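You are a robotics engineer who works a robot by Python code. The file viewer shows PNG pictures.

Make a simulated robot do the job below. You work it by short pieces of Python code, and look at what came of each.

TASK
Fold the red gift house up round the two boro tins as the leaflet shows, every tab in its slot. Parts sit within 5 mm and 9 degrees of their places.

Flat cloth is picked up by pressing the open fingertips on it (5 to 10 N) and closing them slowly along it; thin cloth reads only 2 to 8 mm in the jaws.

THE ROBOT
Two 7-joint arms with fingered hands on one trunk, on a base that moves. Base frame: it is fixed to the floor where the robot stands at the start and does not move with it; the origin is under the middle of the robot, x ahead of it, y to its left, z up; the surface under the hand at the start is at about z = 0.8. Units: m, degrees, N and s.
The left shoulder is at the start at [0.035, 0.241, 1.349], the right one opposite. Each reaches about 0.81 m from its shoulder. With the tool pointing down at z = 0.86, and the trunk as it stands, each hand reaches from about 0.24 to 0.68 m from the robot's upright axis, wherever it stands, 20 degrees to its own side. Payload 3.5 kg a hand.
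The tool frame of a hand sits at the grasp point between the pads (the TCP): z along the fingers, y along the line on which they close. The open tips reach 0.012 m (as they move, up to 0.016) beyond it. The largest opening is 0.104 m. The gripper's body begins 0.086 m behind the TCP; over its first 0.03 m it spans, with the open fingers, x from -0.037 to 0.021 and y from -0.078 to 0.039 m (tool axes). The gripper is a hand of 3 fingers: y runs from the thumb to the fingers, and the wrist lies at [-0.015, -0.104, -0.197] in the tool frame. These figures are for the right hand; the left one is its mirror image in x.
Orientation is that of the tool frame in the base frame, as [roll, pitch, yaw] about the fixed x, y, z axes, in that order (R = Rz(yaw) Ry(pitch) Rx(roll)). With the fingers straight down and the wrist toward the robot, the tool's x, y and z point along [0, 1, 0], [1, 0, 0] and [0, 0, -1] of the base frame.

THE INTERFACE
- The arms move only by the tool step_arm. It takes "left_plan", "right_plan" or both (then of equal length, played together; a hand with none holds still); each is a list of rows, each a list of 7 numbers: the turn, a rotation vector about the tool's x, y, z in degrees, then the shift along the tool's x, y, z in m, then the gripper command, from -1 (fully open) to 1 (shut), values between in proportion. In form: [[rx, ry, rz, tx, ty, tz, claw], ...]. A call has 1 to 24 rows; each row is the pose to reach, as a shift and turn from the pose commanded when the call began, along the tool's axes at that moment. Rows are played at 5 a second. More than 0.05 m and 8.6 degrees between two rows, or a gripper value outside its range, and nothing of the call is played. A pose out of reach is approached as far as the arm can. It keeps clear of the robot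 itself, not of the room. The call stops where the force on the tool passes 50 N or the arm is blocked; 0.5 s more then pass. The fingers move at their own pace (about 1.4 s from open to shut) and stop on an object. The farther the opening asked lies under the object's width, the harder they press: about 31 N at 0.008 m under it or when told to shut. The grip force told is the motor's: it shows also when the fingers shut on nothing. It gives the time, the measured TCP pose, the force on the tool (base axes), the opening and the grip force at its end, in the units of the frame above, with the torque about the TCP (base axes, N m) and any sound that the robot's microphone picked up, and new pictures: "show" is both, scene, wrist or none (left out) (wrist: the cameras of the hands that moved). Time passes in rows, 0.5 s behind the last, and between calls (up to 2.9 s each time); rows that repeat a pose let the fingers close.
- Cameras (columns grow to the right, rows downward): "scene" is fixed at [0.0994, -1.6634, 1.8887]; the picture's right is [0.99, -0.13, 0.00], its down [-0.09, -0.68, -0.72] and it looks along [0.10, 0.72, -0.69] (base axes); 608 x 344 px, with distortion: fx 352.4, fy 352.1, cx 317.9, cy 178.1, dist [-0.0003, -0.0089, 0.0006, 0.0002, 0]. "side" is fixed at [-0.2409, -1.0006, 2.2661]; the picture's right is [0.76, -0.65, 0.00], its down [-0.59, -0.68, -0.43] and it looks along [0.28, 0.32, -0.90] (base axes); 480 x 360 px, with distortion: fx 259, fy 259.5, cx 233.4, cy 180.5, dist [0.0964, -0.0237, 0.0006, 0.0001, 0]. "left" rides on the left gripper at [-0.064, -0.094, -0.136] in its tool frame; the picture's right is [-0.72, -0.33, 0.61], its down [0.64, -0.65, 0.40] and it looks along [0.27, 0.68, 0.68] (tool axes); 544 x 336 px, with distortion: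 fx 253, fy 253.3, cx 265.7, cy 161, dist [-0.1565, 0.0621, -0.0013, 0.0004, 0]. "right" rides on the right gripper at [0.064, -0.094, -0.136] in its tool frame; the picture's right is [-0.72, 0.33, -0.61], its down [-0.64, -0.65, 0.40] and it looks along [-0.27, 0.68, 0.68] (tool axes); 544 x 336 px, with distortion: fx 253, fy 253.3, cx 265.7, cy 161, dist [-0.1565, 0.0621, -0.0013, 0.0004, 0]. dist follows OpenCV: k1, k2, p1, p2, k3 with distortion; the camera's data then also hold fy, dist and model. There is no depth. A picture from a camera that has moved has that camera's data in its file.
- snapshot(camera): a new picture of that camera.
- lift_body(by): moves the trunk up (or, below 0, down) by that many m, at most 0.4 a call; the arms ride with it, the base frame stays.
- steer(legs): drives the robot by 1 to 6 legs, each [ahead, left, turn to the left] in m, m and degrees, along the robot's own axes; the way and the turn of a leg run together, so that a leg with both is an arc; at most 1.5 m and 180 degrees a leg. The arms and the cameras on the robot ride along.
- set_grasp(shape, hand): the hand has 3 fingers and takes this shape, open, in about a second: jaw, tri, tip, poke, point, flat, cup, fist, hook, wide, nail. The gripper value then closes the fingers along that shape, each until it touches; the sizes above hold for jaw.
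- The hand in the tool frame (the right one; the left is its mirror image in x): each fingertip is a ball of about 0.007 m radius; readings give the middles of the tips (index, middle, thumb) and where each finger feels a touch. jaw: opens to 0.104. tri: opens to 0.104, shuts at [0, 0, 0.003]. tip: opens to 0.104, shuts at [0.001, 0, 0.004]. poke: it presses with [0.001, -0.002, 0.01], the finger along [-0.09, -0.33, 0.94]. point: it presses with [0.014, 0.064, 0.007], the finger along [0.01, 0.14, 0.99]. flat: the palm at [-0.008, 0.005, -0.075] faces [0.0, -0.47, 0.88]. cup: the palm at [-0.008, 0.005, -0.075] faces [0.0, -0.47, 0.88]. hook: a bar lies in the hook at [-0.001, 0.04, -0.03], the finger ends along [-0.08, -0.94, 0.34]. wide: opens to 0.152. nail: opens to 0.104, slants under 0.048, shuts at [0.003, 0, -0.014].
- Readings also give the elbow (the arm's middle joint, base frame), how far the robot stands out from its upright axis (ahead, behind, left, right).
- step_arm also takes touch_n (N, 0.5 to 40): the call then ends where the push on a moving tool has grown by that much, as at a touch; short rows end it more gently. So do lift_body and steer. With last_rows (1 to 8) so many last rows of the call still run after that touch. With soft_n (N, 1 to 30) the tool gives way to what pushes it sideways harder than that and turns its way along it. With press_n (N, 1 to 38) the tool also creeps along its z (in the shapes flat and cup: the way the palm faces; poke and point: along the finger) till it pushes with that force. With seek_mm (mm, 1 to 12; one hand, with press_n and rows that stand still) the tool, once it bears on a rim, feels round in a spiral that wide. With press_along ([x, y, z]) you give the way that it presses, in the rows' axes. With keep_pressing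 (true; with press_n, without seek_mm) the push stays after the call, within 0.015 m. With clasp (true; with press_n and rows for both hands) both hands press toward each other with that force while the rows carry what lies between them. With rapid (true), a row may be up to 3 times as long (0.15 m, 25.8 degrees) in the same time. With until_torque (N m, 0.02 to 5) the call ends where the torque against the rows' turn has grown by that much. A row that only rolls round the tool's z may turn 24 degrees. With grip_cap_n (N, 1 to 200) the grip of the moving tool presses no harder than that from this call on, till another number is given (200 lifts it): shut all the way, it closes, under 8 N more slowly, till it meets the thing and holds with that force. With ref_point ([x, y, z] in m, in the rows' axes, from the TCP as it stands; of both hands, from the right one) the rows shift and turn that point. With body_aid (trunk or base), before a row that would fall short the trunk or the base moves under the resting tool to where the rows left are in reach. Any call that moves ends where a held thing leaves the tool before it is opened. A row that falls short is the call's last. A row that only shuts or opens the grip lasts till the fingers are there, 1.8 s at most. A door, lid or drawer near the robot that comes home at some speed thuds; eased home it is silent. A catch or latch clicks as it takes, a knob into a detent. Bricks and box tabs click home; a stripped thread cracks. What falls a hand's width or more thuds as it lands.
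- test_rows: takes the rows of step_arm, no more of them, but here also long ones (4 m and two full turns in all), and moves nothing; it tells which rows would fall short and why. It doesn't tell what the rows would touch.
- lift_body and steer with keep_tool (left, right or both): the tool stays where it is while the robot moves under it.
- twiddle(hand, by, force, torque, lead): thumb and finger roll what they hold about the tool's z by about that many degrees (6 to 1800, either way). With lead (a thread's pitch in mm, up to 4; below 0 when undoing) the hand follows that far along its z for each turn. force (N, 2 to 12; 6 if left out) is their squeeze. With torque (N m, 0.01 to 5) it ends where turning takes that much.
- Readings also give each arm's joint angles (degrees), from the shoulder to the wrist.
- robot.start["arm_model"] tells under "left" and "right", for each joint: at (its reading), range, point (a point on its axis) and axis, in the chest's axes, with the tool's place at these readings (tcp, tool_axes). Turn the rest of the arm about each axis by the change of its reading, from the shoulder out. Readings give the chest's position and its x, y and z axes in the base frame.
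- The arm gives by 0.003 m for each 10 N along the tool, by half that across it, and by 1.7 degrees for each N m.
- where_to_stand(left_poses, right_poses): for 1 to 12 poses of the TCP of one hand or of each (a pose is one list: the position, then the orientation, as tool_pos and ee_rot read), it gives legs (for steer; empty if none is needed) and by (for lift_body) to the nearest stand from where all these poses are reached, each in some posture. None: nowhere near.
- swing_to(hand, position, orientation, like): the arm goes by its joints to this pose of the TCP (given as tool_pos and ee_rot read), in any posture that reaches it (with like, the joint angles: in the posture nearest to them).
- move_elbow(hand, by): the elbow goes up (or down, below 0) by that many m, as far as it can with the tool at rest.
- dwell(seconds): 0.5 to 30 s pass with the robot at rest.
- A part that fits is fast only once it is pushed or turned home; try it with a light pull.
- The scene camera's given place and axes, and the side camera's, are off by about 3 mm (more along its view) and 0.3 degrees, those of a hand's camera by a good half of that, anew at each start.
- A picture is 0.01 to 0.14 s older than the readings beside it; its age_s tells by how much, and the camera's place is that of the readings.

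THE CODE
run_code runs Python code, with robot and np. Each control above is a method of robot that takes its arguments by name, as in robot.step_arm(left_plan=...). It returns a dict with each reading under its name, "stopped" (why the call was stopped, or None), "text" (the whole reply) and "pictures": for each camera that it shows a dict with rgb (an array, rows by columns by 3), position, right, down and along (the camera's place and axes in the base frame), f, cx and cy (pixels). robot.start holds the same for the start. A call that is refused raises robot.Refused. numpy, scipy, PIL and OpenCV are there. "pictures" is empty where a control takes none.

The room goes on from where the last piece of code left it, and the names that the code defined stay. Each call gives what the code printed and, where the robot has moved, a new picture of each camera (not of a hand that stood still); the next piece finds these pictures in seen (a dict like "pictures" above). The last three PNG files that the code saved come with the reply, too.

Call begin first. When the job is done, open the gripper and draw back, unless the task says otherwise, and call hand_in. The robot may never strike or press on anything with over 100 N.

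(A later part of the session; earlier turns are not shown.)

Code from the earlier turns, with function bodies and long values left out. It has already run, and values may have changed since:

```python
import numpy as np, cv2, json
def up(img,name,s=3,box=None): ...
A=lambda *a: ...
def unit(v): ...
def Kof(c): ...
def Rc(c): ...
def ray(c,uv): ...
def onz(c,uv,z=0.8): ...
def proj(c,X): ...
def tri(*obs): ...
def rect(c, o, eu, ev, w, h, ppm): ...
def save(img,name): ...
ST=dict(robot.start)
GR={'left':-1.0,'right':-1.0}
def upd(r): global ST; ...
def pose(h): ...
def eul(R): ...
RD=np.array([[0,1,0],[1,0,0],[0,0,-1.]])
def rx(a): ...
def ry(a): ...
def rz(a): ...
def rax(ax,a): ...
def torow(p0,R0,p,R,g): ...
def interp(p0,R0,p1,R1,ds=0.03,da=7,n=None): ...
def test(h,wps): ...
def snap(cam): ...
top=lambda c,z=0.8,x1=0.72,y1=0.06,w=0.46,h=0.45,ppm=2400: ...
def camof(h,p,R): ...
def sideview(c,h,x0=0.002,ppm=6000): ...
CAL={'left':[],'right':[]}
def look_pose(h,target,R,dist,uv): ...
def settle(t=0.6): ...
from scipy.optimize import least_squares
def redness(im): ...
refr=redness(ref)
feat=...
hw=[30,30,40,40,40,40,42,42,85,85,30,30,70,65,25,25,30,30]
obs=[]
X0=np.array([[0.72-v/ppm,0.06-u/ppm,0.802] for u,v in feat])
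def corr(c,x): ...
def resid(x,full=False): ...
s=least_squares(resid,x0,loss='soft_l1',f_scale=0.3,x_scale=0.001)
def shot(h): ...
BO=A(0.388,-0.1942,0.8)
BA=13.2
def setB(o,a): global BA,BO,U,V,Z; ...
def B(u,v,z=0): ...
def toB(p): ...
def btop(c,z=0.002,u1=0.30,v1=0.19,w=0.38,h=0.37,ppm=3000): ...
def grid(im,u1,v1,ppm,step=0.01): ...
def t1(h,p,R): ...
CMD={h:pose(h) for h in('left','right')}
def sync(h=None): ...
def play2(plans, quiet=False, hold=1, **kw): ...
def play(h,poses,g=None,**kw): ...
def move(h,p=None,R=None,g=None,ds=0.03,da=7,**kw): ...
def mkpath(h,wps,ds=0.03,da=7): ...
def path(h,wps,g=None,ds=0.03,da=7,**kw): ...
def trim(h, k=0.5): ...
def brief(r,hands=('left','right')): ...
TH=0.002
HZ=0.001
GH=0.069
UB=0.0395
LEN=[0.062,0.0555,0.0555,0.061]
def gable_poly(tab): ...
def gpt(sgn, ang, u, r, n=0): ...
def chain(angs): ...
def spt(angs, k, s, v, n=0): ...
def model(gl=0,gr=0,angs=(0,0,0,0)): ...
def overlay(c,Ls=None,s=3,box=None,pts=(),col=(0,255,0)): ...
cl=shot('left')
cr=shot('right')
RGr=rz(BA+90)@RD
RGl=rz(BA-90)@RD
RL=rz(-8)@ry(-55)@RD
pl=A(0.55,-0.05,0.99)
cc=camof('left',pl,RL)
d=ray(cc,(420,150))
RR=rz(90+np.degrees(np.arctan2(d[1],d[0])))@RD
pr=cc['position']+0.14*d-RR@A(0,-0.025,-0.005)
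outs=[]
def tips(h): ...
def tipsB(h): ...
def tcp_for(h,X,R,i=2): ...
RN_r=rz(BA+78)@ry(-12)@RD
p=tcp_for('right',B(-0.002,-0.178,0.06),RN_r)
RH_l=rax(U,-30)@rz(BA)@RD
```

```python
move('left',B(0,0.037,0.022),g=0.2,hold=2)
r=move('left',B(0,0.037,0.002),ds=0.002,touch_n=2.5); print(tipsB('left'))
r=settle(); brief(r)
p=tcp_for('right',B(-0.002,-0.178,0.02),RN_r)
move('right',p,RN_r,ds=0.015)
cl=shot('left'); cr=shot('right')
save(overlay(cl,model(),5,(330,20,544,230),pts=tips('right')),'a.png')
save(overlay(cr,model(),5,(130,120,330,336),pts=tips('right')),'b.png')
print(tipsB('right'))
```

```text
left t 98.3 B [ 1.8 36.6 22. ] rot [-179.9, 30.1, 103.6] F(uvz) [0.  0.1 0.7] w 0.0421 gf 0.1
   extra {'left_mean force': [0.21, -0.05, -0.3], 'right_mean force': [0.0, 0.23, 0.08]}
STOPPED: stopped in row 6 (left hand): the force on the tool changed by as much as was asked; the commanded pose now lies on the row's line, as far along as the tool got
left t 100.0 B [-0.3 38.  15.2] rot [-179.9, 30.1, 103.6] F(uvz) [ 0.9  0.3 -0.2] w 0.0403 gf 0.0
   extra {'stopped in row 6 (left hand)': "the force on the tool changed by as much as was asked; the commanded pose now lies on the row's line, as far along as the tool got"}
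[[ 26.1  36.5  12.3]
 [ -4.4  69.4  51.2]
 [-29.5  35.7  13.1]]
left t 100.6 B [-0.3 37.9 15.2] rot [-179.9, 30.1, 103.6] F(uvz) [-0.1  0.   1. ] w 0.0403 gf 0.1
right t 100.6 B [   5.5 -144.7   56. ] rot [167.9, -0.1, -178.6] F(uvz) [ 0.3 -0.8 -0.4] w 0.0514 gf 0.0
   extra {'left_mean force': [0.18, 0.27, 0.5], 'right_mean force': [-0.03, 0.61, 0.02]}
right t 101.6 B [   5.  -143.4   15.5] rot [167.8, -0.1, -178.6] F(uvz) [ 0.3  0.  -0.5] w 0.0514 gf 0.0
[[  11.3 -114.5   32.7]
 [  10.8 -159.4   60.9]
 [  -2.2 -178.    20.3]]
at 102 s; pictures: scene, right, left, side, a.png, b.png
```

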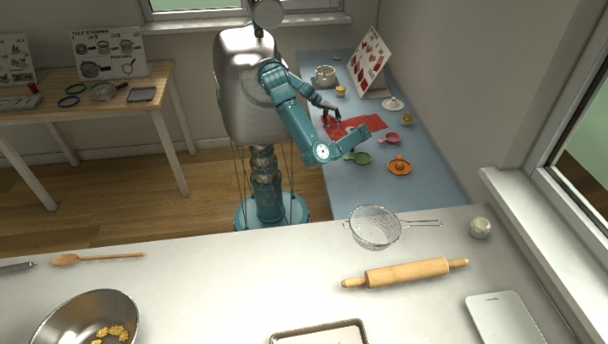

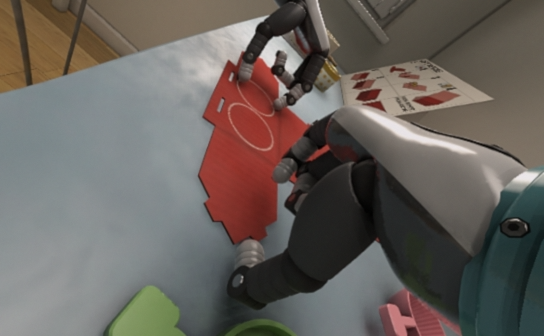

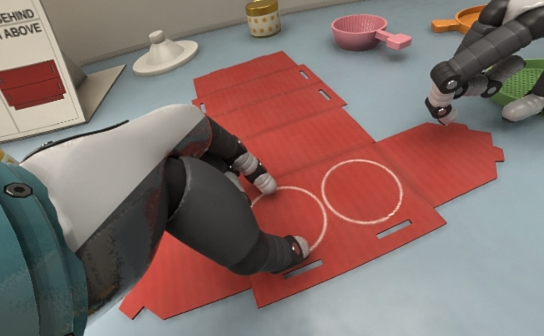

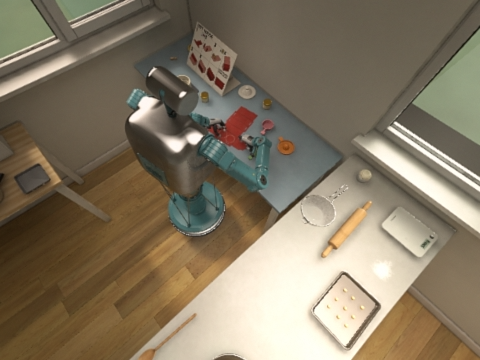

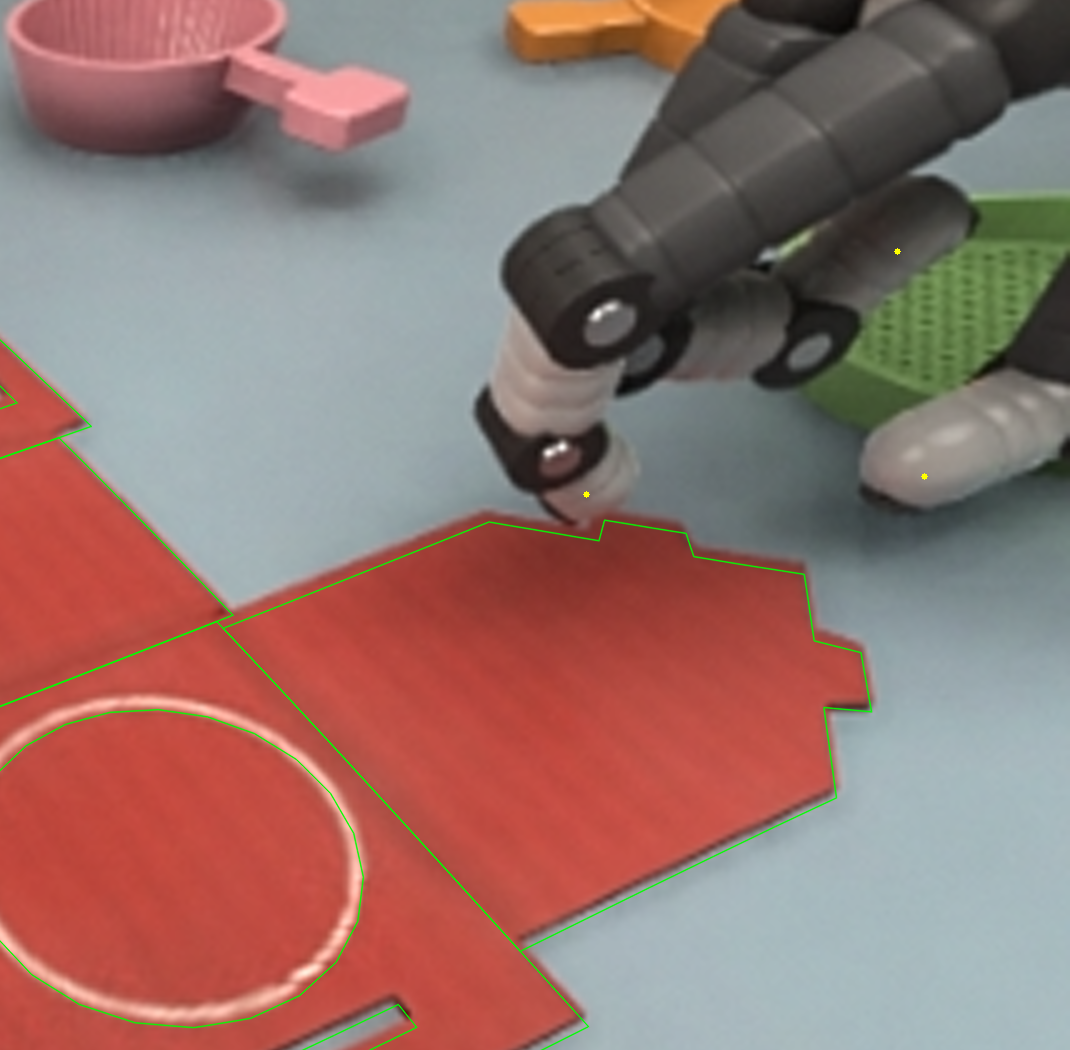

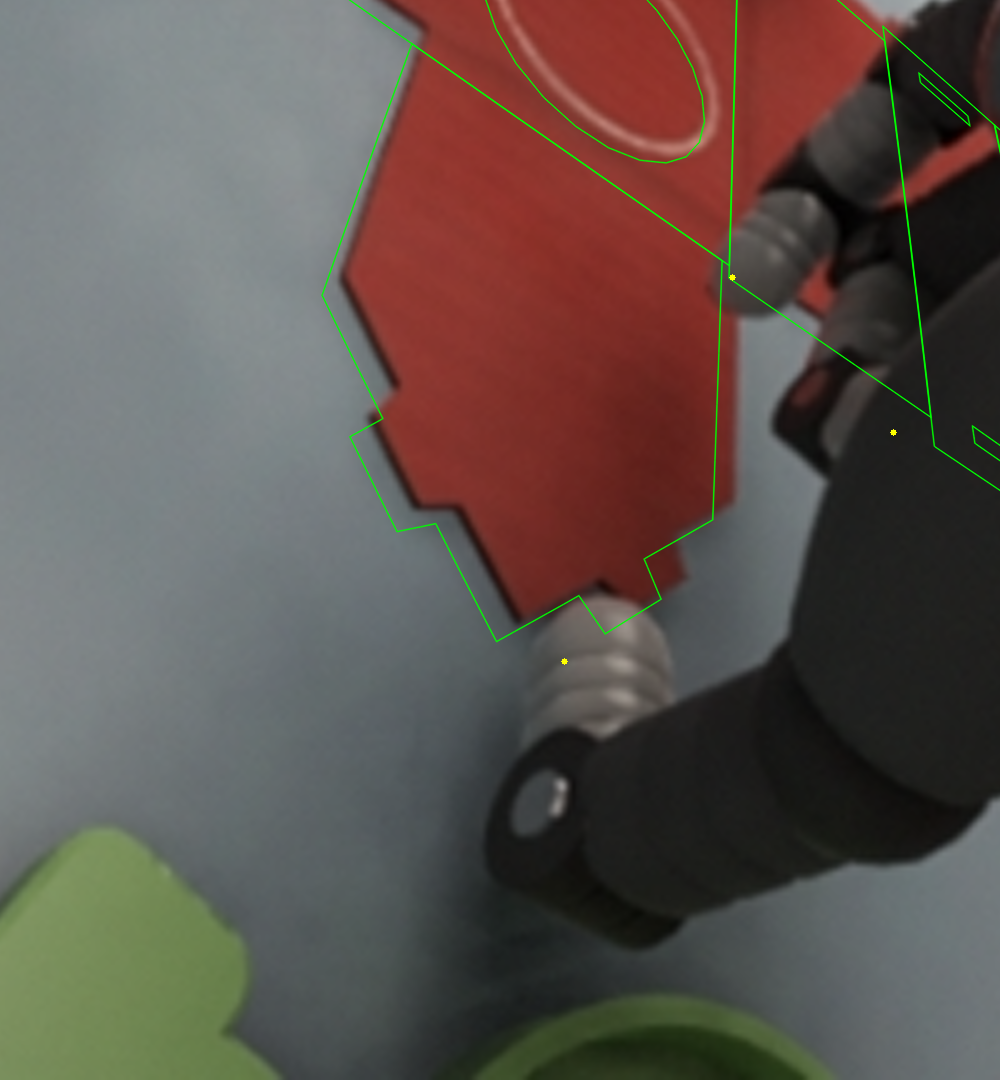

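```python
def down_in(h): return list(map(float,CMD[h][1].T@A(0,0,-1)))
def hold_press(h,n=10,rows=6,along=None,**kw):
    al=down_in(h) if along is None else list(map(float,CMD[h][1].T@unit(along)))
    r=upd(robot.step_arm(**{h+'_plan':[[0,0,0,0,0,0,GR[h]]]*rows},press_n=n,press_along=al,keep_pressing=True,**kw)); sync(h); brief(r,(h,)); return r
r=hold_press('left',10,10); print(tipsB('left'))
rl=robot.snapshot(camera='left')['pictures']['left']; rr_=robot.snapshot(camera='right')['pictures']['right']
allt=np.vstack([tips('left'),tips('right')])
save(overlay(rl,model(),3,pts=allt),'a.png')
save(overlay(rr_,model(),4,(130,0,380,336),pts=allt),'b.png')
```

```text
left t 104.2 B [ 0.1 37.8 14.8] rot [179.9, 30.3, 103.5] F(uvz) [-1.   0.  10.9] w 0.0414 gf 0.1
   extra {'left_mean force': [-0.95, 1.05, 9.52], 'left_still pressing with': 10, 'left_touch': [[0.0061, 0.0294, 0.0109], None, [0.0051, -0.0308, 0.0113]], 'right_mean force': [0.1, -0.05, -0.11]}
[[ 28.   35.5  11. ]
 [ -4.2  69.4  50.6]
 [-28.5  36.   12.1]]
at 104 s; pictures: scene, side, a.png, b.png
```

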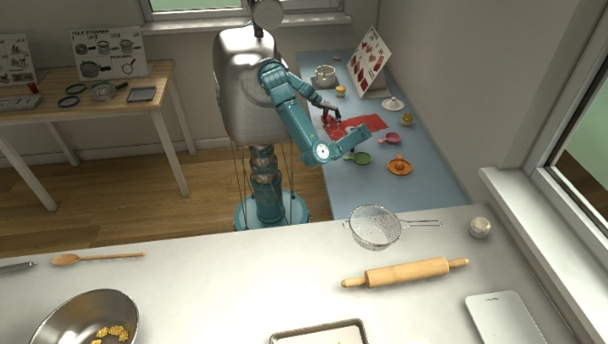

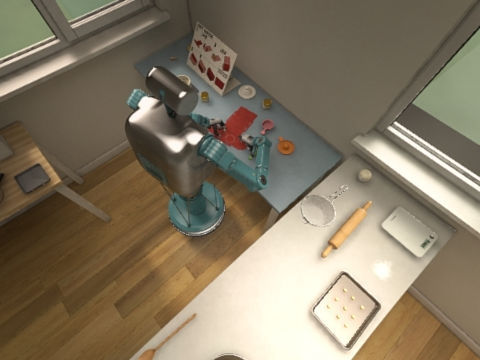

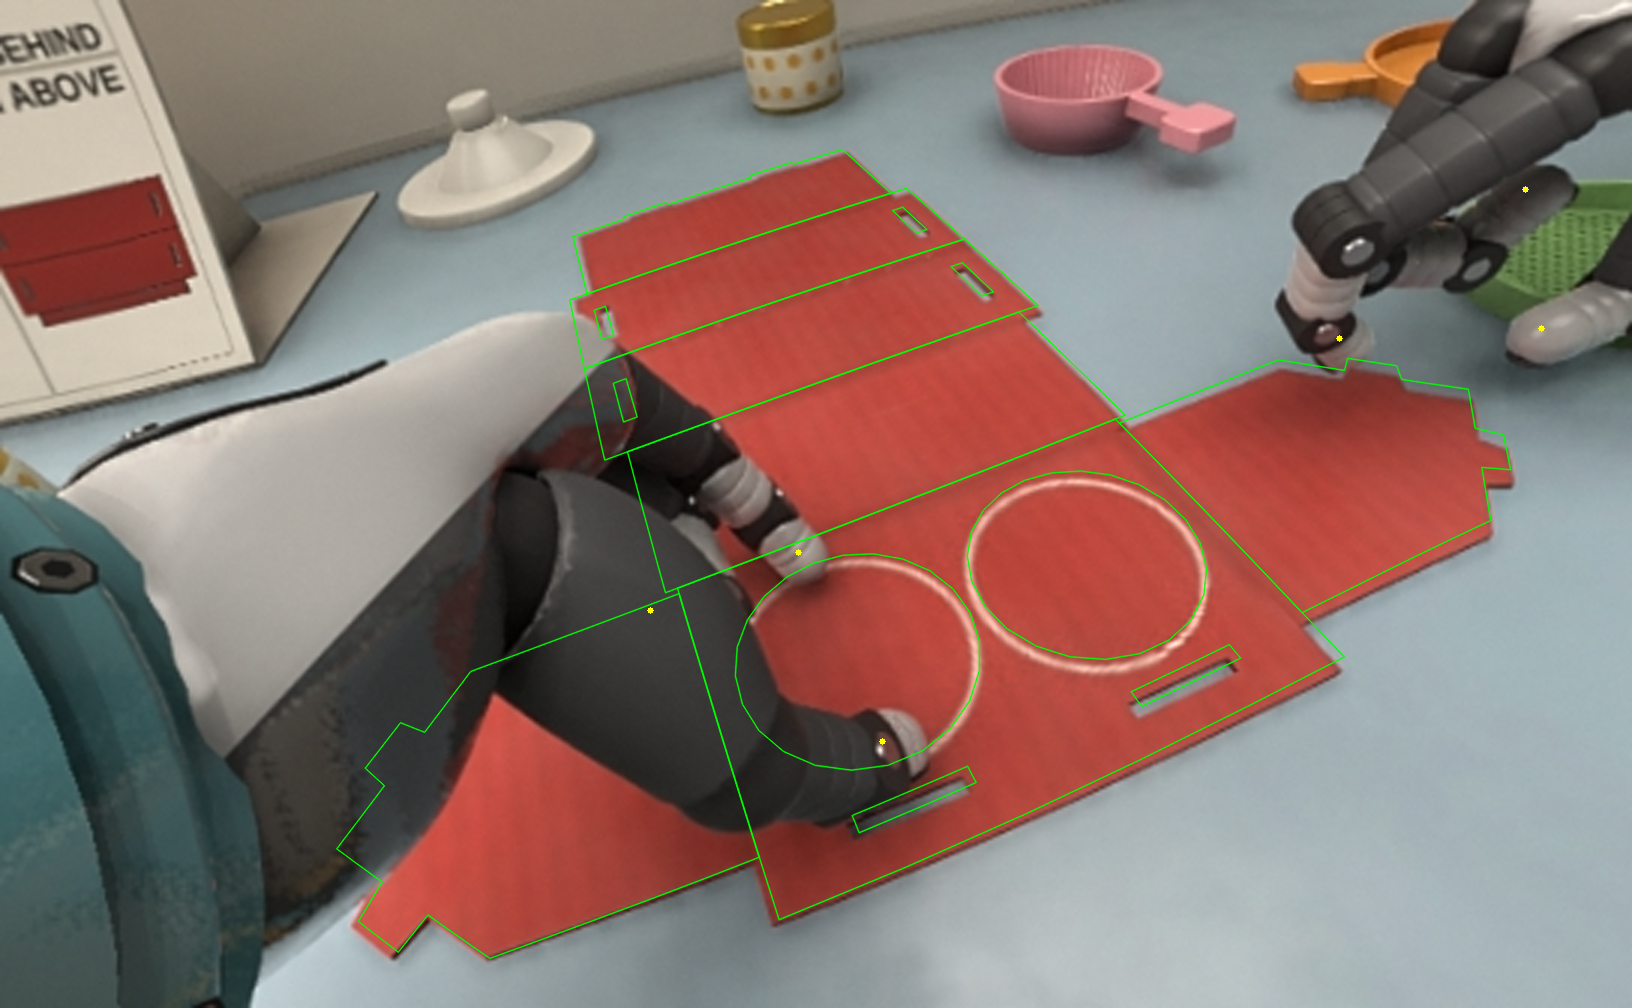

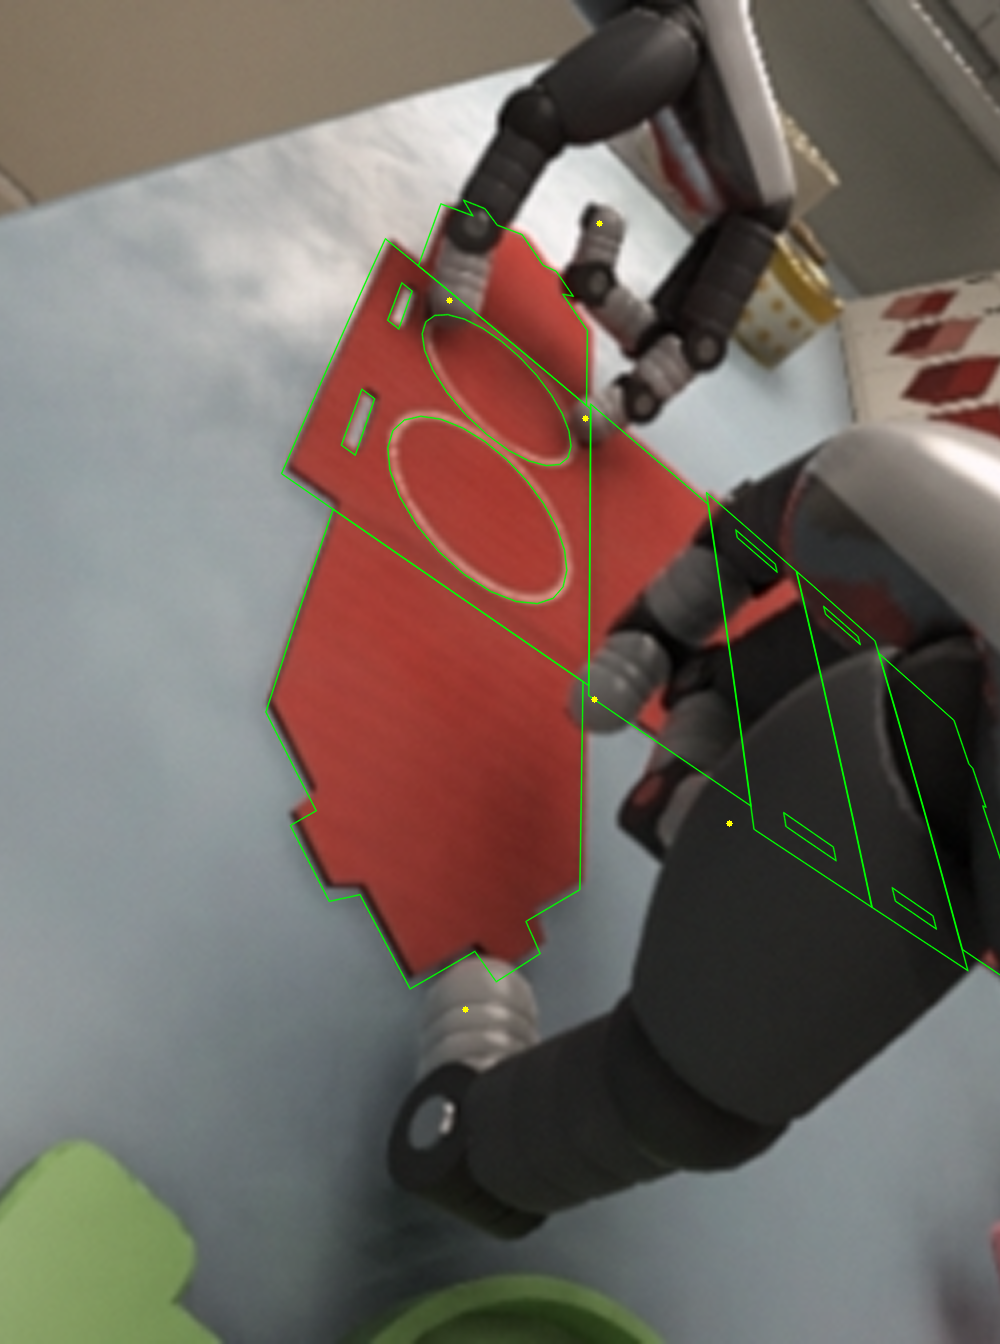

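```python
def match_view(c,h,i):
    out=[]
    im=top(c,0.802); rr=redness(im); valid=im.sum(2)>0; ppm=2400
    for j,((u,v),w) in enumerate(zip(feat,hw)):
        T=refr[v-w:v+w+1,u-w:u+w+1]; m=20
        if not valid[v-w-m:v+w+1+m,u-w-m:u+w+1+m].all(): continue
        res=cv2.matchTemplate(rr[v-w-m:v+w+1+m,u-w-m:u+w+1+m],T,cv2.TM_CCOEFF_NORMED)
        _,mx,_,(a,b)=cv2.minMaxLoc(res)
        if mx<0.8 or a in(0,2*m) or b in (0,2*m): continue
        da=0.5*(res[b,a-1]-res[b,a+1])/(res[b,a-1]-2*res[b,a]+res[b,a+1]); db=0.5*(res[b-1,a]-res[b+1,a])/(res[b-1,a]-2*res[b,a]+res[b+1,a])
        out.append((h,i,j,proj(c,A(0.72-(v+b+db-m)/ppm,0.06-(u+a+da-m)/ppm,0.802))[0]))
    return out
CAL['left'].append(rl); CAL['right'].append(rr_)
obs2=obs+match_view(rl,'left',len(CAL['left'])-1)+match_view(rr_,'right',len(CAL['right'])-1); print(len(obs2)-len(obs))
tipobs=[('right',rr_,tips('right')[0],A(130+604.5/4-.5,699.5/4-.5)),('right',rr_,tips('right')[2],A(130+481.5/4-.5,1010.5/4-.5)),('left',rl,tips('left')[0],A(800.5/3-.5,557.5/3-.5))]
views=[(h,i) for h in CAL for i in range(len(CAL[h]))]
NF=len(feat); NP=11
sig=A(0.0015,0.0015,0.0015,0.003,0.003,0.003,0.004,0.005,0.005,0.005,0.001)
def resid(x,full=False):
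    X=x[2*NP:2*NP+3*NF].reshape(-1,3); pv=x[2*NP+3*NF:].reshape(-1,6); r=[]
    for k,(h,i) in enumerate(views):
        c=corr(corr(CAL[h][i],x[:NP] if h=='left' else x[NP:2*NP]),pv[k])
        js,uv=OB[(h,i)]; r.append((proj(c,X[js])-uv).ravel())
    rt=[(proj(corr(c,x[:NP] if h=='left' else x[NP:2*NP]),Xt)[0]-uv)*0.3/0.6 for h,c,Xt,uv in tipobs]
    if full: return np.concatenate(r),rt,pv
    return np.concatenate(r+rt+[x[:NP]/sig*0.3,x[NP:2*NP]/sig*0.3,(pv/A(.001,.001,.001,.003,.003,.003)*0.3).ravel(),(X[:,2]-0.802)/0.0005*0.3])
OB={v:([o[2] for o in obs2 if o[:2]==v],np.array([o[3] for o in obs2 if o[:2]==v])) for v in views}
x0=np.r_[np.zeros(2*NP),X0.ravel(),np.zeros(6*len(views))]
s2=least_squares(resid,x0,loss='soft_l1',f_scale=0.5,x_scale=0.001,max_nfev=40)
r_,rt,pv=resid(s2.x,True); print(np.sqrt(np.mean(r_**2)),rt,pv.std(0)); print(s2.x[:2*NP].reshape(2,NP))
Xf=s2.x[2*NP:2*NP+3*NF].reshape(-1,3); print(np.round([toB(q)*1000 for q in Xf],1))
print(np.round([toB(q)*1000 for q in s.x[22:].reshape(-1,3)],1))
```

```text
17
0.19914937698617022 [array([0.0437, 0.0661]), array([-0.1768,  0.1451]), array([0.1135, 0.0637])] [0.0004 0.0005 0.0005 0.001  0.0008 0.0009]
[[-0.0008 -0.0014 -0.0006 -0.0011 -0.0015  0.0024 -0.0009  0.0012 -0.001   0.0004 -0.0004]
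 [-0.0028 -0.0007  0.0002  0.0013 -0.0028  0.0009 -0.001  -0.0012 -0.0017  0.001   0.0006]]
[[ 270.4   68.6    2.2]
 [ 269.1  -73.1    2.4]
 [ 182.6   68.5    1.9]
 [ 180.8  -67.9    1.6]
 [ 128.    68.6    2. ]
 [ 126.   -67.3    1.7]
 [ -40.4   36.4    1.9]
 [ -41.9  -31.4    1.9]
 [  -1.6   33.6    2.2]
 [  -3.   -30.     2.5]
 [ -51.2   70.7    1.9]
 [ -53.7  -64.9    1.6]
 [   4.6  158.     2.1]
 [  -3.4 -156.3    1.5]
 [ 100.4   78.6    1.9]
 [  98.1  -77.     1.8]
 [  38.8   77.     2.1]
 [  35.5  -69.6    2.2]]
[[ 273.3   72.     1.7]
 [ 272.9  -71.     3. ]
 [ 184.5   70.8    1.4]
 [ 184.2  -67.     1.9]
 [ 129.3   70.1    1.7]
 [ 128.9  -67.1    2. ]
 [ -40.1   35.3    2.8]
 [ -41.   -32.9    2.6]
 [  -1.    33.1    2.4]
 [  -1.7  -31.     2.9]
 [ -51.4   70.     0.8]
 [ -52.4  -66.7    2.7]
 [   3.3  159.3    0.4]
 [  -0.8 -157.8    2.8]
 [ 101.5   79.9    1.6]
 [ 101.   -77.2    2.2]
 [  39.3   77.3    2.3]
 [  37.6  -70.4    2.6]]
at 104 s; pictures: none, as the robot has not moved
```

```python
CX={'left':s2.x[:NP].copy(),'right':s2.x[NP:2*NP].copy()}
Xo=s.x[22:].reshape(-1,3)
zo=np.array([complex(*toB(q)[:2]) for q in Xo]); zn=np.array([complex(*toB(q)[:2]) for q in Xf])
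a_,b_=np.linalg.lstsq(np.c_[zo,np.ones(len(zo))],zn,rcond=None)[0]; print(abs(a_),np.degrees(np.angle(a_)),b_)
setB(B(b_.real,b_.imag),BA+np.degrees(np.angle(a_))); print(BO,BA)
def camv(k): h,i=views[k]; return corr(corr(CAL[h][i],CX[h]),pv[k])
acc=[btop(camv(k),ppm=4000).astype(np.float32) for k in range(len(views)-0) if views[k] not in (('left',7),('right',8))]
acc=np.array(acc); acc[acc.sum(3)==0]=np.nan
med=np.nan_to_num(np.nanmedian(acc,0)).astype(np.uint8)
im=med.copy()
for Lp in model():
    q=np.array([[(0.19-toB(p)[1])*4000,(0.30-toB(p)[0])*4000] for p in Lp]); cv2.polylines(im,[np.round(q*8).astype(np.int32)],True,(0,255,0),1,cv2.LINE_AA,3)
save(im,'a.png')
```

```text
0.9912327801997861 -0.6791259657218741 (-0.0009774762057452955+0.0006051696754598032j)
[ 0.3885 -0.1945  0.8   ] 12.720874034278125
at 104 s; pictures: a.png
```

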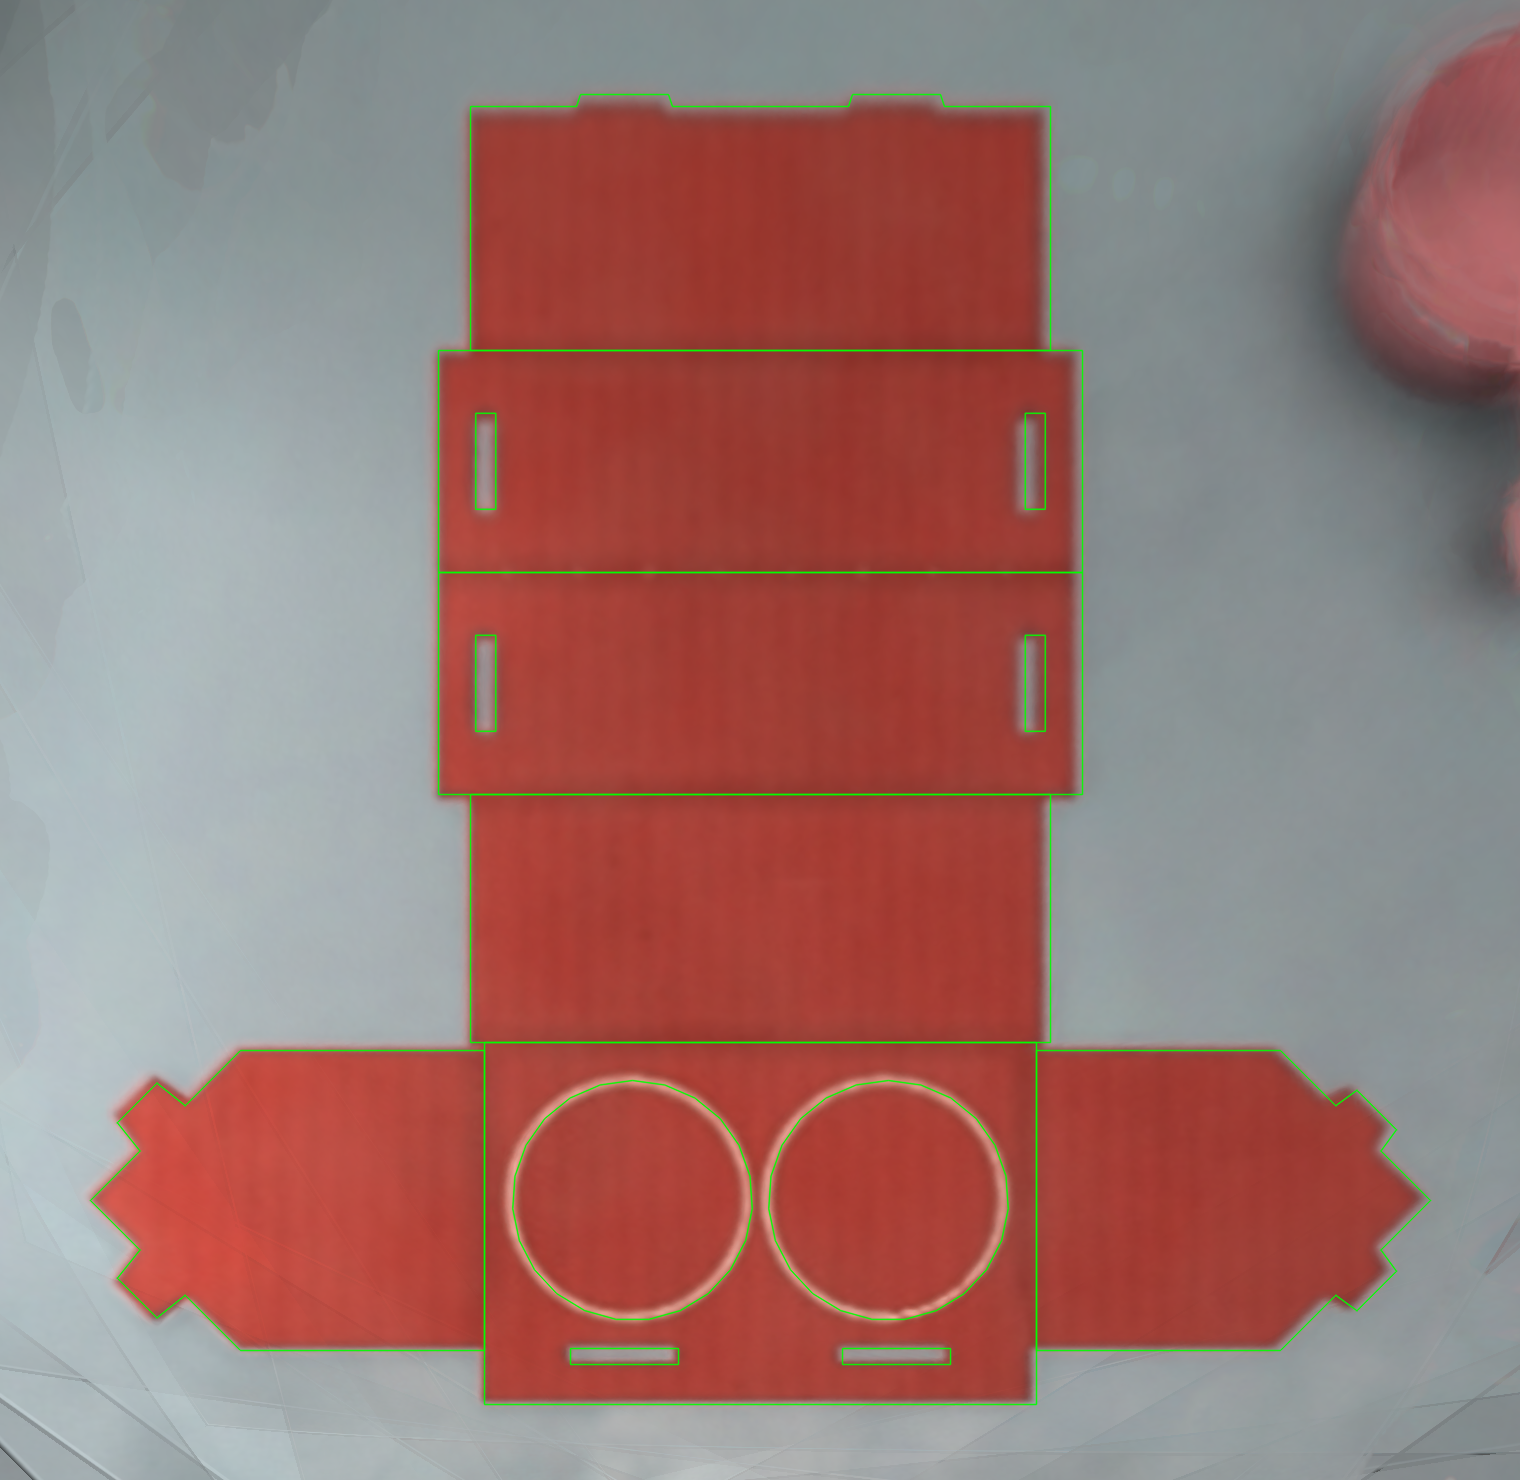

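```python
setB(B(0.0003,0.0007),BA); GH=0.0685; UB=0.0388; LEN=[0.062,0.055,0.055,0.060]
def tipmove(h,X,R=None,i=2,**kw):
    R=CMD[h][1] if R is None else R
    return move(h,tcp_for(h,X,R,i),R,**kw)
tipmove('right',B(-0.002,-0.177,0.014),ds=0.003); print(tipsB('right'))
r=tipmove('right',B(-0.002,-0.177,0.004),ds=0.001,touch_n=2.0); print(tipsB('right'))
r=settle(1.0); brief(r)
def look2(boxl=(330,20,544,230),boxr=(130,120,330,336),Ls=None,sl=4,sr=4):
    global cl,cr
    cl=shot('left'); cr=shot('right')
    a=overlay(cl,Ls,sl,boxl); b=overlay(cr,Ls,sr,boxr); H=max(a.shape[0],b.shape[0])
    save(np.hstack([np.pad(x,((0,H-x.shape[0]),(0,0),(0,0))) for x in(a,b)]),'a.png')
look2(Ls=model())
```

```text
right t 105.4 B [   4.5 -142.2   10.2] rot [167.9, -0.1, -178.5] F(uvz) [ 0.3 -0.2  0.5] w 0.0514 gf 0.1
   extra {'left_still pressing with': 10, 'left_touch': [None, None, [0.0054, -0.0308, 0.0113]]}
[[  10.3 -113.2   27.4]
 [  10.5 -158.    55.6]
 [  -2.3 -176.9   15.1]]
STOPPED: stopped in row 9 (right hand): the force on the tool changed by as much as was asked; the commanded pose now lies on the row's line, as far along as the tool got
right t 107.7 B [   4.7 -143.1    3.2] rot [167.9, 0.0, -178.6] F(uvz) [-0.5 -0.1  1.4] w 0.0525 gf 0.1
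   extra {'left_still pressing with': 10, 'left_touch': [None, None, [0.0061, -0.0305, 0.011]], 'right_touch': [None, None, [-0.0026, -0.0335, -0.0043]], 'stopped in row 9 (right hand)': "the force on the tool changed by as much as was asked; the commanded pose now lies on the row's line, as far along as the tool got"}
[[  10.6 -114.    20.4]
 [  10.6 -158.9   48.6]
 [  -2.2 -177.7    8.1]]
left t 108.7 B [ 0.3 36.6 14.7] rot [-179.8, 30.4, 103.4] F(uvz) [ 0.2 -0.4  9. ] w 0.0436 gf 0.1
right t 108.7 B [   6.1 -142.     3.3] rot [167.9, 0.0, -178.5] F(uvz) [ 0.8 -0.5  0.7] w 0.0514 gf 0.1
   extra {'left_mean force': [0.53, 0.47, 9.39], 'left_still pressing with': 10, 'left_touch': [None, None, [0.006, -0.0309, 0.0108]], 'right_mean force': [-0.25, -0.15, 1.42], 'right_touch': [None, None, [-0.0011, -0.0338, -0.0035]]}
at 109 s; pictures: scene, right, side, a.png
```

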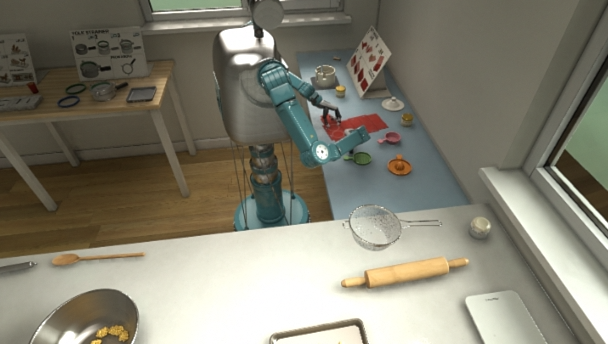

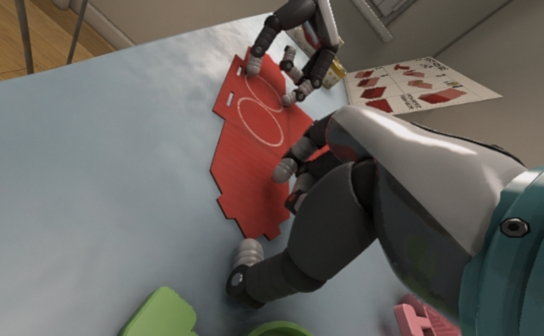

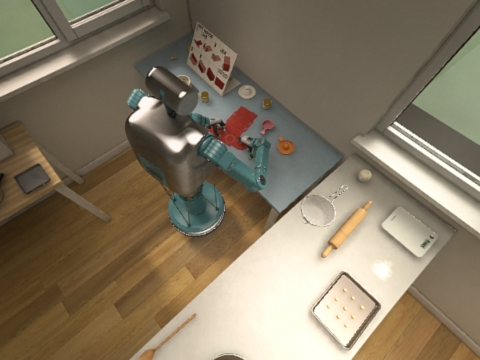

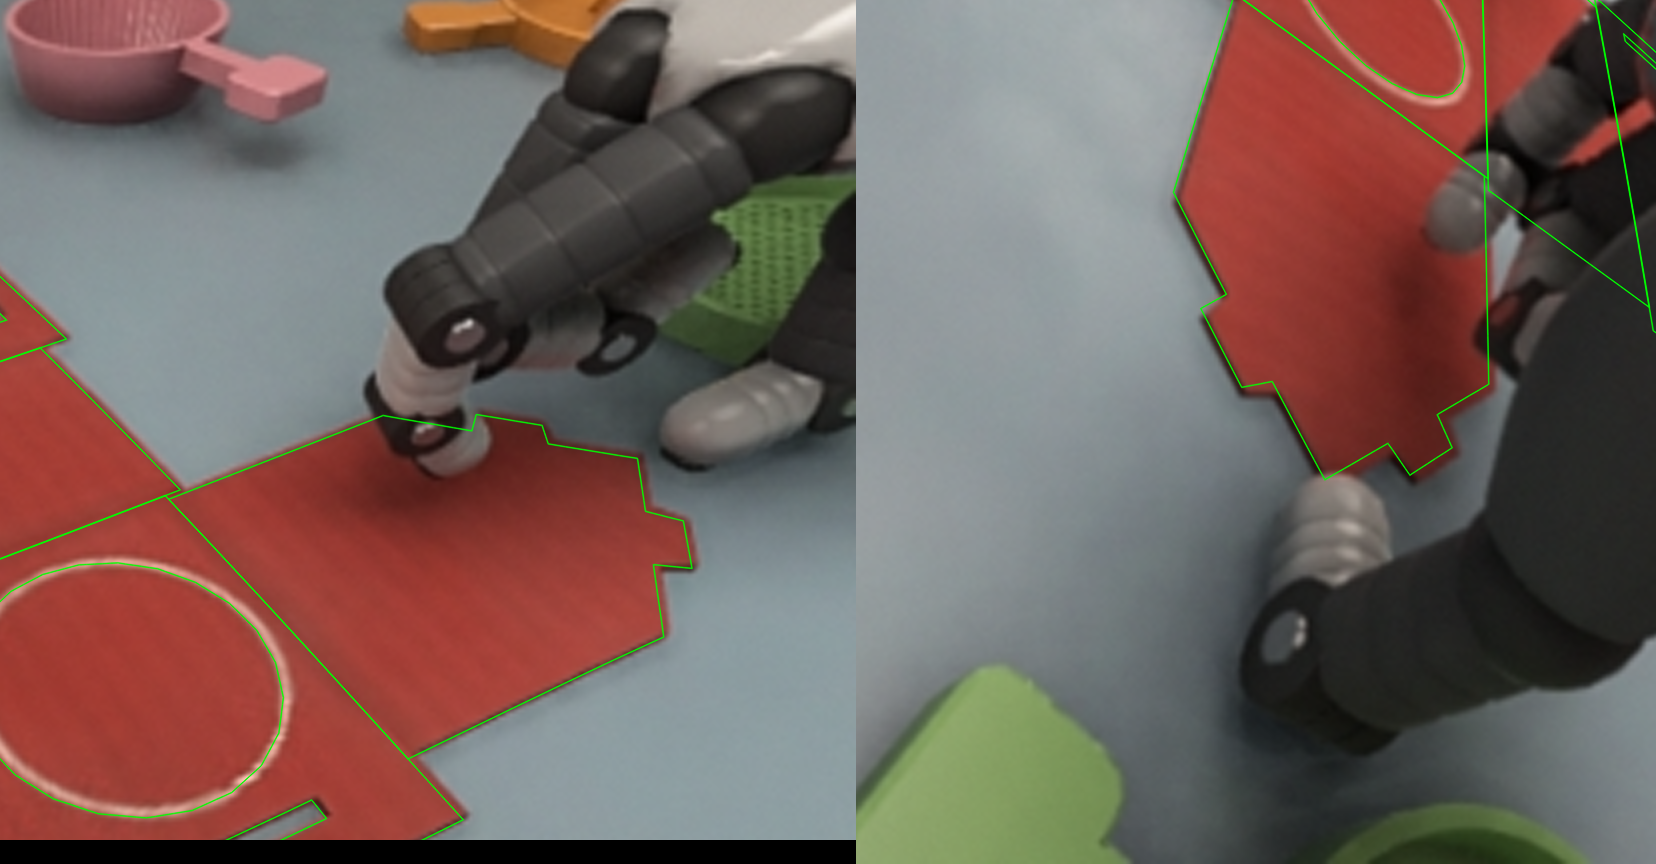

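```python
def Fb(h,r=None):
    r=ST if r is None else r
    F=A(r.get(h+'_mean force',r[h+'_contact_force'])); return np.round([F@U,F@V,F[2]],1)
def rel(h,d,R=None,**kw):
    return move(h,CMD[h][0]+d[0]*U+d[1]*V+d[2]*Z,R,**kw)
def touchB(h,r):
    p,R=pose(h); return [None if t is None else np.round(toB(p+R@A(t))*1000,1).tolist() for t in r.get(h+'_touch',[])]
for k in range(5):
    r=rel('right',(0,0.002,0),ds=0.001,hold=3,quiet=True)
    print(k,tipsB('right')[2],Fb('right',r),Fb('left',r),touchB('right',r),r['stopped'])
    if Fb('right',r)[1]<-3.5: break
look2(Ls=model(),boxl=(400,60,544,200),boxr=(190,170,300,310),sl=6,sr=6)
```

```text
0 [  -2.4 -176.1    7.5] [ 0.1 -0.   0.8] [0.3 0.4 9.8] [None, None, [0.8, -174.3, -1.0]] None
1 [  -2.7 -174.8    7.7] [ 0.4 -0.9  2.2] [ 0.6  1.7 11.2] [None, None, [-0.3, -172.6, -0.7]] None
2 [  -2.  -171.5    8.4] [ 0.3 -0.4  0.2] [0.6 0.9 9.6] [] None
3 [  -2.6 -170.9    9.2] [-0.5 -2.9  0.6] [0.2 1.2 9.2] [None, None, [1.0, -166.3, 1.6]] None
4 [  -2.  -167.7    8.7] [-0.  -0.1  0.3] [0.3 0.3 9.9] [] None
at 116 s; pictures: scene, right, side, a.png
```

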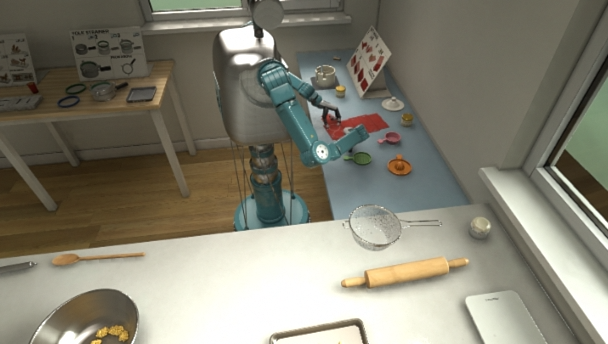

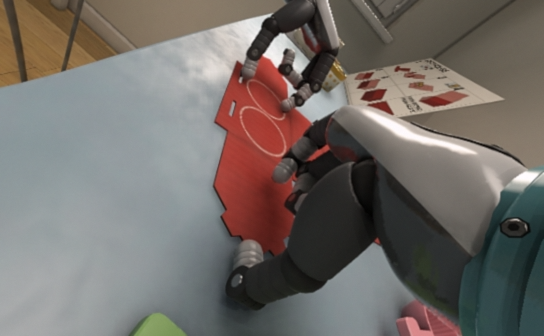

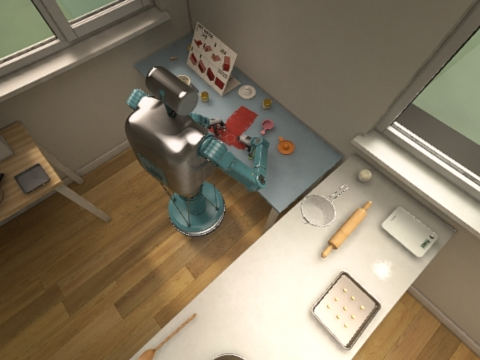

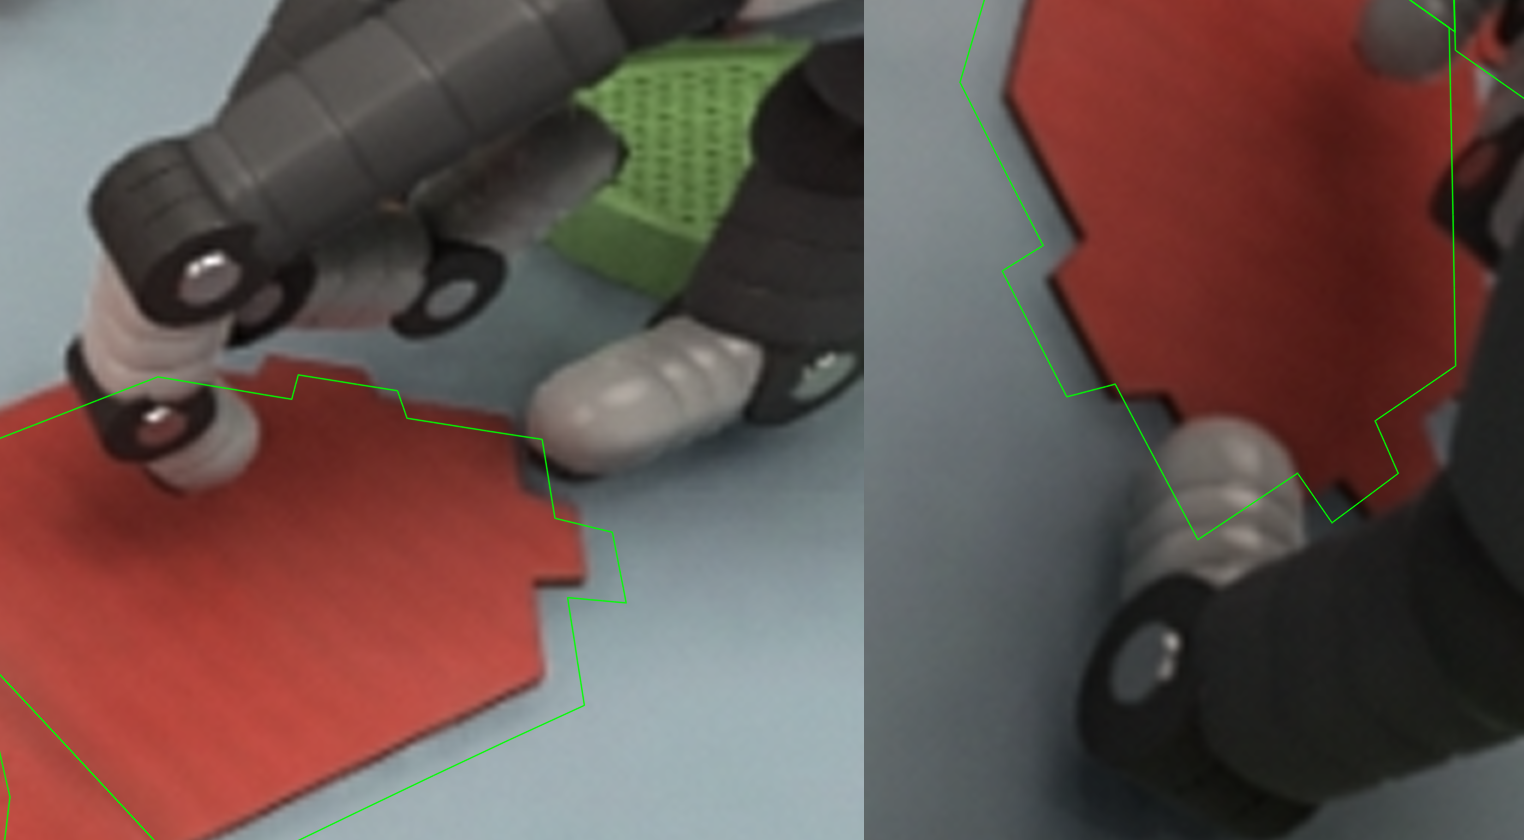

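```python
from scipy.spatial import cKDTree
from scipy import ndimage as ndi
def edgepts(c,anybg=False):
    im=c['rgb'].astype(np.float32); R_,G_,B_=im[...,0],im[...,1],im[...,2]
    red=(R_-G_)/(R_+G_+20); m=(red>0.22)&((G_-B_)<0.35*(R_-G_))&(B_<0.52*R_)
    m=ndi.binary_opening(m,iterations=1)
    blue=((B_-R_)>0.03*(B_+R_)*0.5)&(B_>55)
    s=3; f=cv2.resize(cv2.GaussianBlur(R_-B_,(0,0),0.5),None,fx=s,fy=s,interpolation=cv2.INTER_LINEAR)
    # half way between the local red and the local background
    hi=cv2.dilate(f,np.ones((4*s+1,4*s+1))); lo=cv2.erode(f,np.ones((4*s+1,4*s+1)))
    mm=f>(0.35*hi+0.65*lo); e=mm&~ndi.binary_erosion(mm)
    near=ndi.binary_dilation(m,iterations=2)&~ndi.binary_erosion(m,iterations=2)
    if not anybg: near&=ndi.binary_dilation(blue,iterations=2)
    e&=cv2.resize(near.astype(np.uint8),None,fx=s,fy=s,interpolation=cv2.INTER_NEAREST)>0
    y,x=np.nonzero(e); P_=np.c_[(x+.5)/s-.5,(y+.5)/s-.5]
    return P_[::3]
def dense(Ls,ds=0.001):
    out=[]
    for Lp in Ls:
        if len(Lp)==24: continue
        Lp=list(Lp)+[Lp[0]]
        for a,b in zip(Lp[:-1],Lp[1:]): out.append(np.linspace(a,b,max(2,int(np.linalg.norm(b-a)/ds+0.5)+1)))
    return np.vstack(out)
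STATE=dict(gl=0.,gr=0.,a1=0.,a2=0.,a3=0.,a4=0.)
def smodel(S=None):
    S=STATE if S is None else S
    return model(S['gl'],S['gr'],[S['a1'],S['a2'],S['a3'],S['a4']])
def fit(cams,free=('u','v','th'),gate=(10,5,2.5),anybg=False,apply=True):
    o0,a0=BO.copy(),BA; U0,V0=U.copy(),V.copy(); S0=dict(STATE)
    E=[edgepts(c,anybg) for c in cams]
    def setx(x):
        d=dict(zip(free,x)); setB(o0+U0*d.get('u',0)/1000+V0*d.get('v',0)/1000,a0+d.get('th',0))
        S=dict(S0)
        for k in S: S[k]=S0[k]+d.get(k,0)
        return S
    x=np.zeros(len(free))
    for gt in gate:
        for it in range(4):
            Xm=dense(smodel(setx(x))); assoc=[]
            for c,e in zip(cams,E):
                q=proj(c,Xm); dd,ii=cKDTree(q).query(e); k=dd<gt; ii=ii[k]
                j0=np.clip(ii-1,0,len(q)-1); j1=np.clip(ii+1,0,len(q)-1)
                t=np.where((np.linalg.norm(Xm[j1]-Xm[ii],axis=1)<0.003)[:,None],q[j1],q[ii])-np.where((np.linalg.norm(Xm[j0]-Xm[ii],axis=1)<0.003)[:,None],q[j0],q[ii])
                t/=np.linalg.norm(t,axis=1)[:,None]+1e-9
                assoc.append((ii,e[k],np.c_[-t[:,1],t[:,0]]))
            def f(x):
                Xm=dense(smodel(setx(x)))
                return np.concatenate([((proj(c,Xm[ii])-e)*n).sum(1) for c,(ii,e,n) in zip(cams,assoc)]+[x*0.01])
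            sol=least_squares(f,x,loss='soft_l1',f_scale=0.7,max_nfev=8,diff_step=None); x=sol.x
    S=setx(x); print('fit',dict(zip(free,np.round(x,2).tolist())),'n',[len(a[0]) for a in assoc],'/',[len(e) for e in E],'rms',np.sqrt(np.mean(sol.fun**2)).round(2),'BO',BO,'BA',round(BA,2),{k:round(float(v),1) for k,v in S.items()})
    if apply: STATE.update(S)
    else: setB(o0,a0)
    return S
rel('right',(0,-0.006,0.002),ds=0.002)
move('left',None,rax(V,2.5)@CMD['left'][1],quiet=True)
r=hold_press('left',16,10); print(touchB('left',r),r['left_wrist_torque'],tipsB('left'))
cl=shot('left'); cr=shot('right'); fit([cl,cr])
look2(Ls=smodel(),boxl=(230,20,544,336),boxr=(160,20,350,336),sl=3,sr=3)
```

```text
right t 116.9 B [   5.6 -138.9    5.1] rot [167.8, 0.0, -178.5] F(uvz) [-0.1 -1.   0.1] w 0.0516 gf 0.0
   extra {'left_still pressing with': 10, 'left_touch': [[0.005, 0.0304, 0.0106], None, [0.0061, -0.031, 0.0115]]}
left t 120.2 B [ 2.9 34.7 14.4] rot [-178.6, 30.4, 104.0] F(uvz) [-1.   2.3 16.2] w 0.0422 gf 0.1
   extra {'left_mean force': [-1.18, 1.33, 15.17], 'left_still pressing with': 16, 'left_touch': [[0.0053, 0.0286, 0.0116], None, None], 'right_mean force': [0.0, -0.21, -0.08]}
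[[31.2, 33.6, 1.1], None, None] [0.09, -0.42, 0.1] [[ 30.6  33.6   9.9]
 [ -0.8  66.3  50.3]
 [-25.9  32.3  12.5]]
fit {'u': 2.75, 'v': -0.34, 'th': 0.29} n [263, 44] / [776, 110] rms 1.25 BO [ 0.3914 -0.1935  0.8   ] BA 13.01 {'gl': 0.0, 'gr': 0.0, 'a1': 0.0, 'a2': 0.0, 'a3': 0.0, 'a4': 0.0}
at 120 s; pictures: scene, right, side, a.png
```

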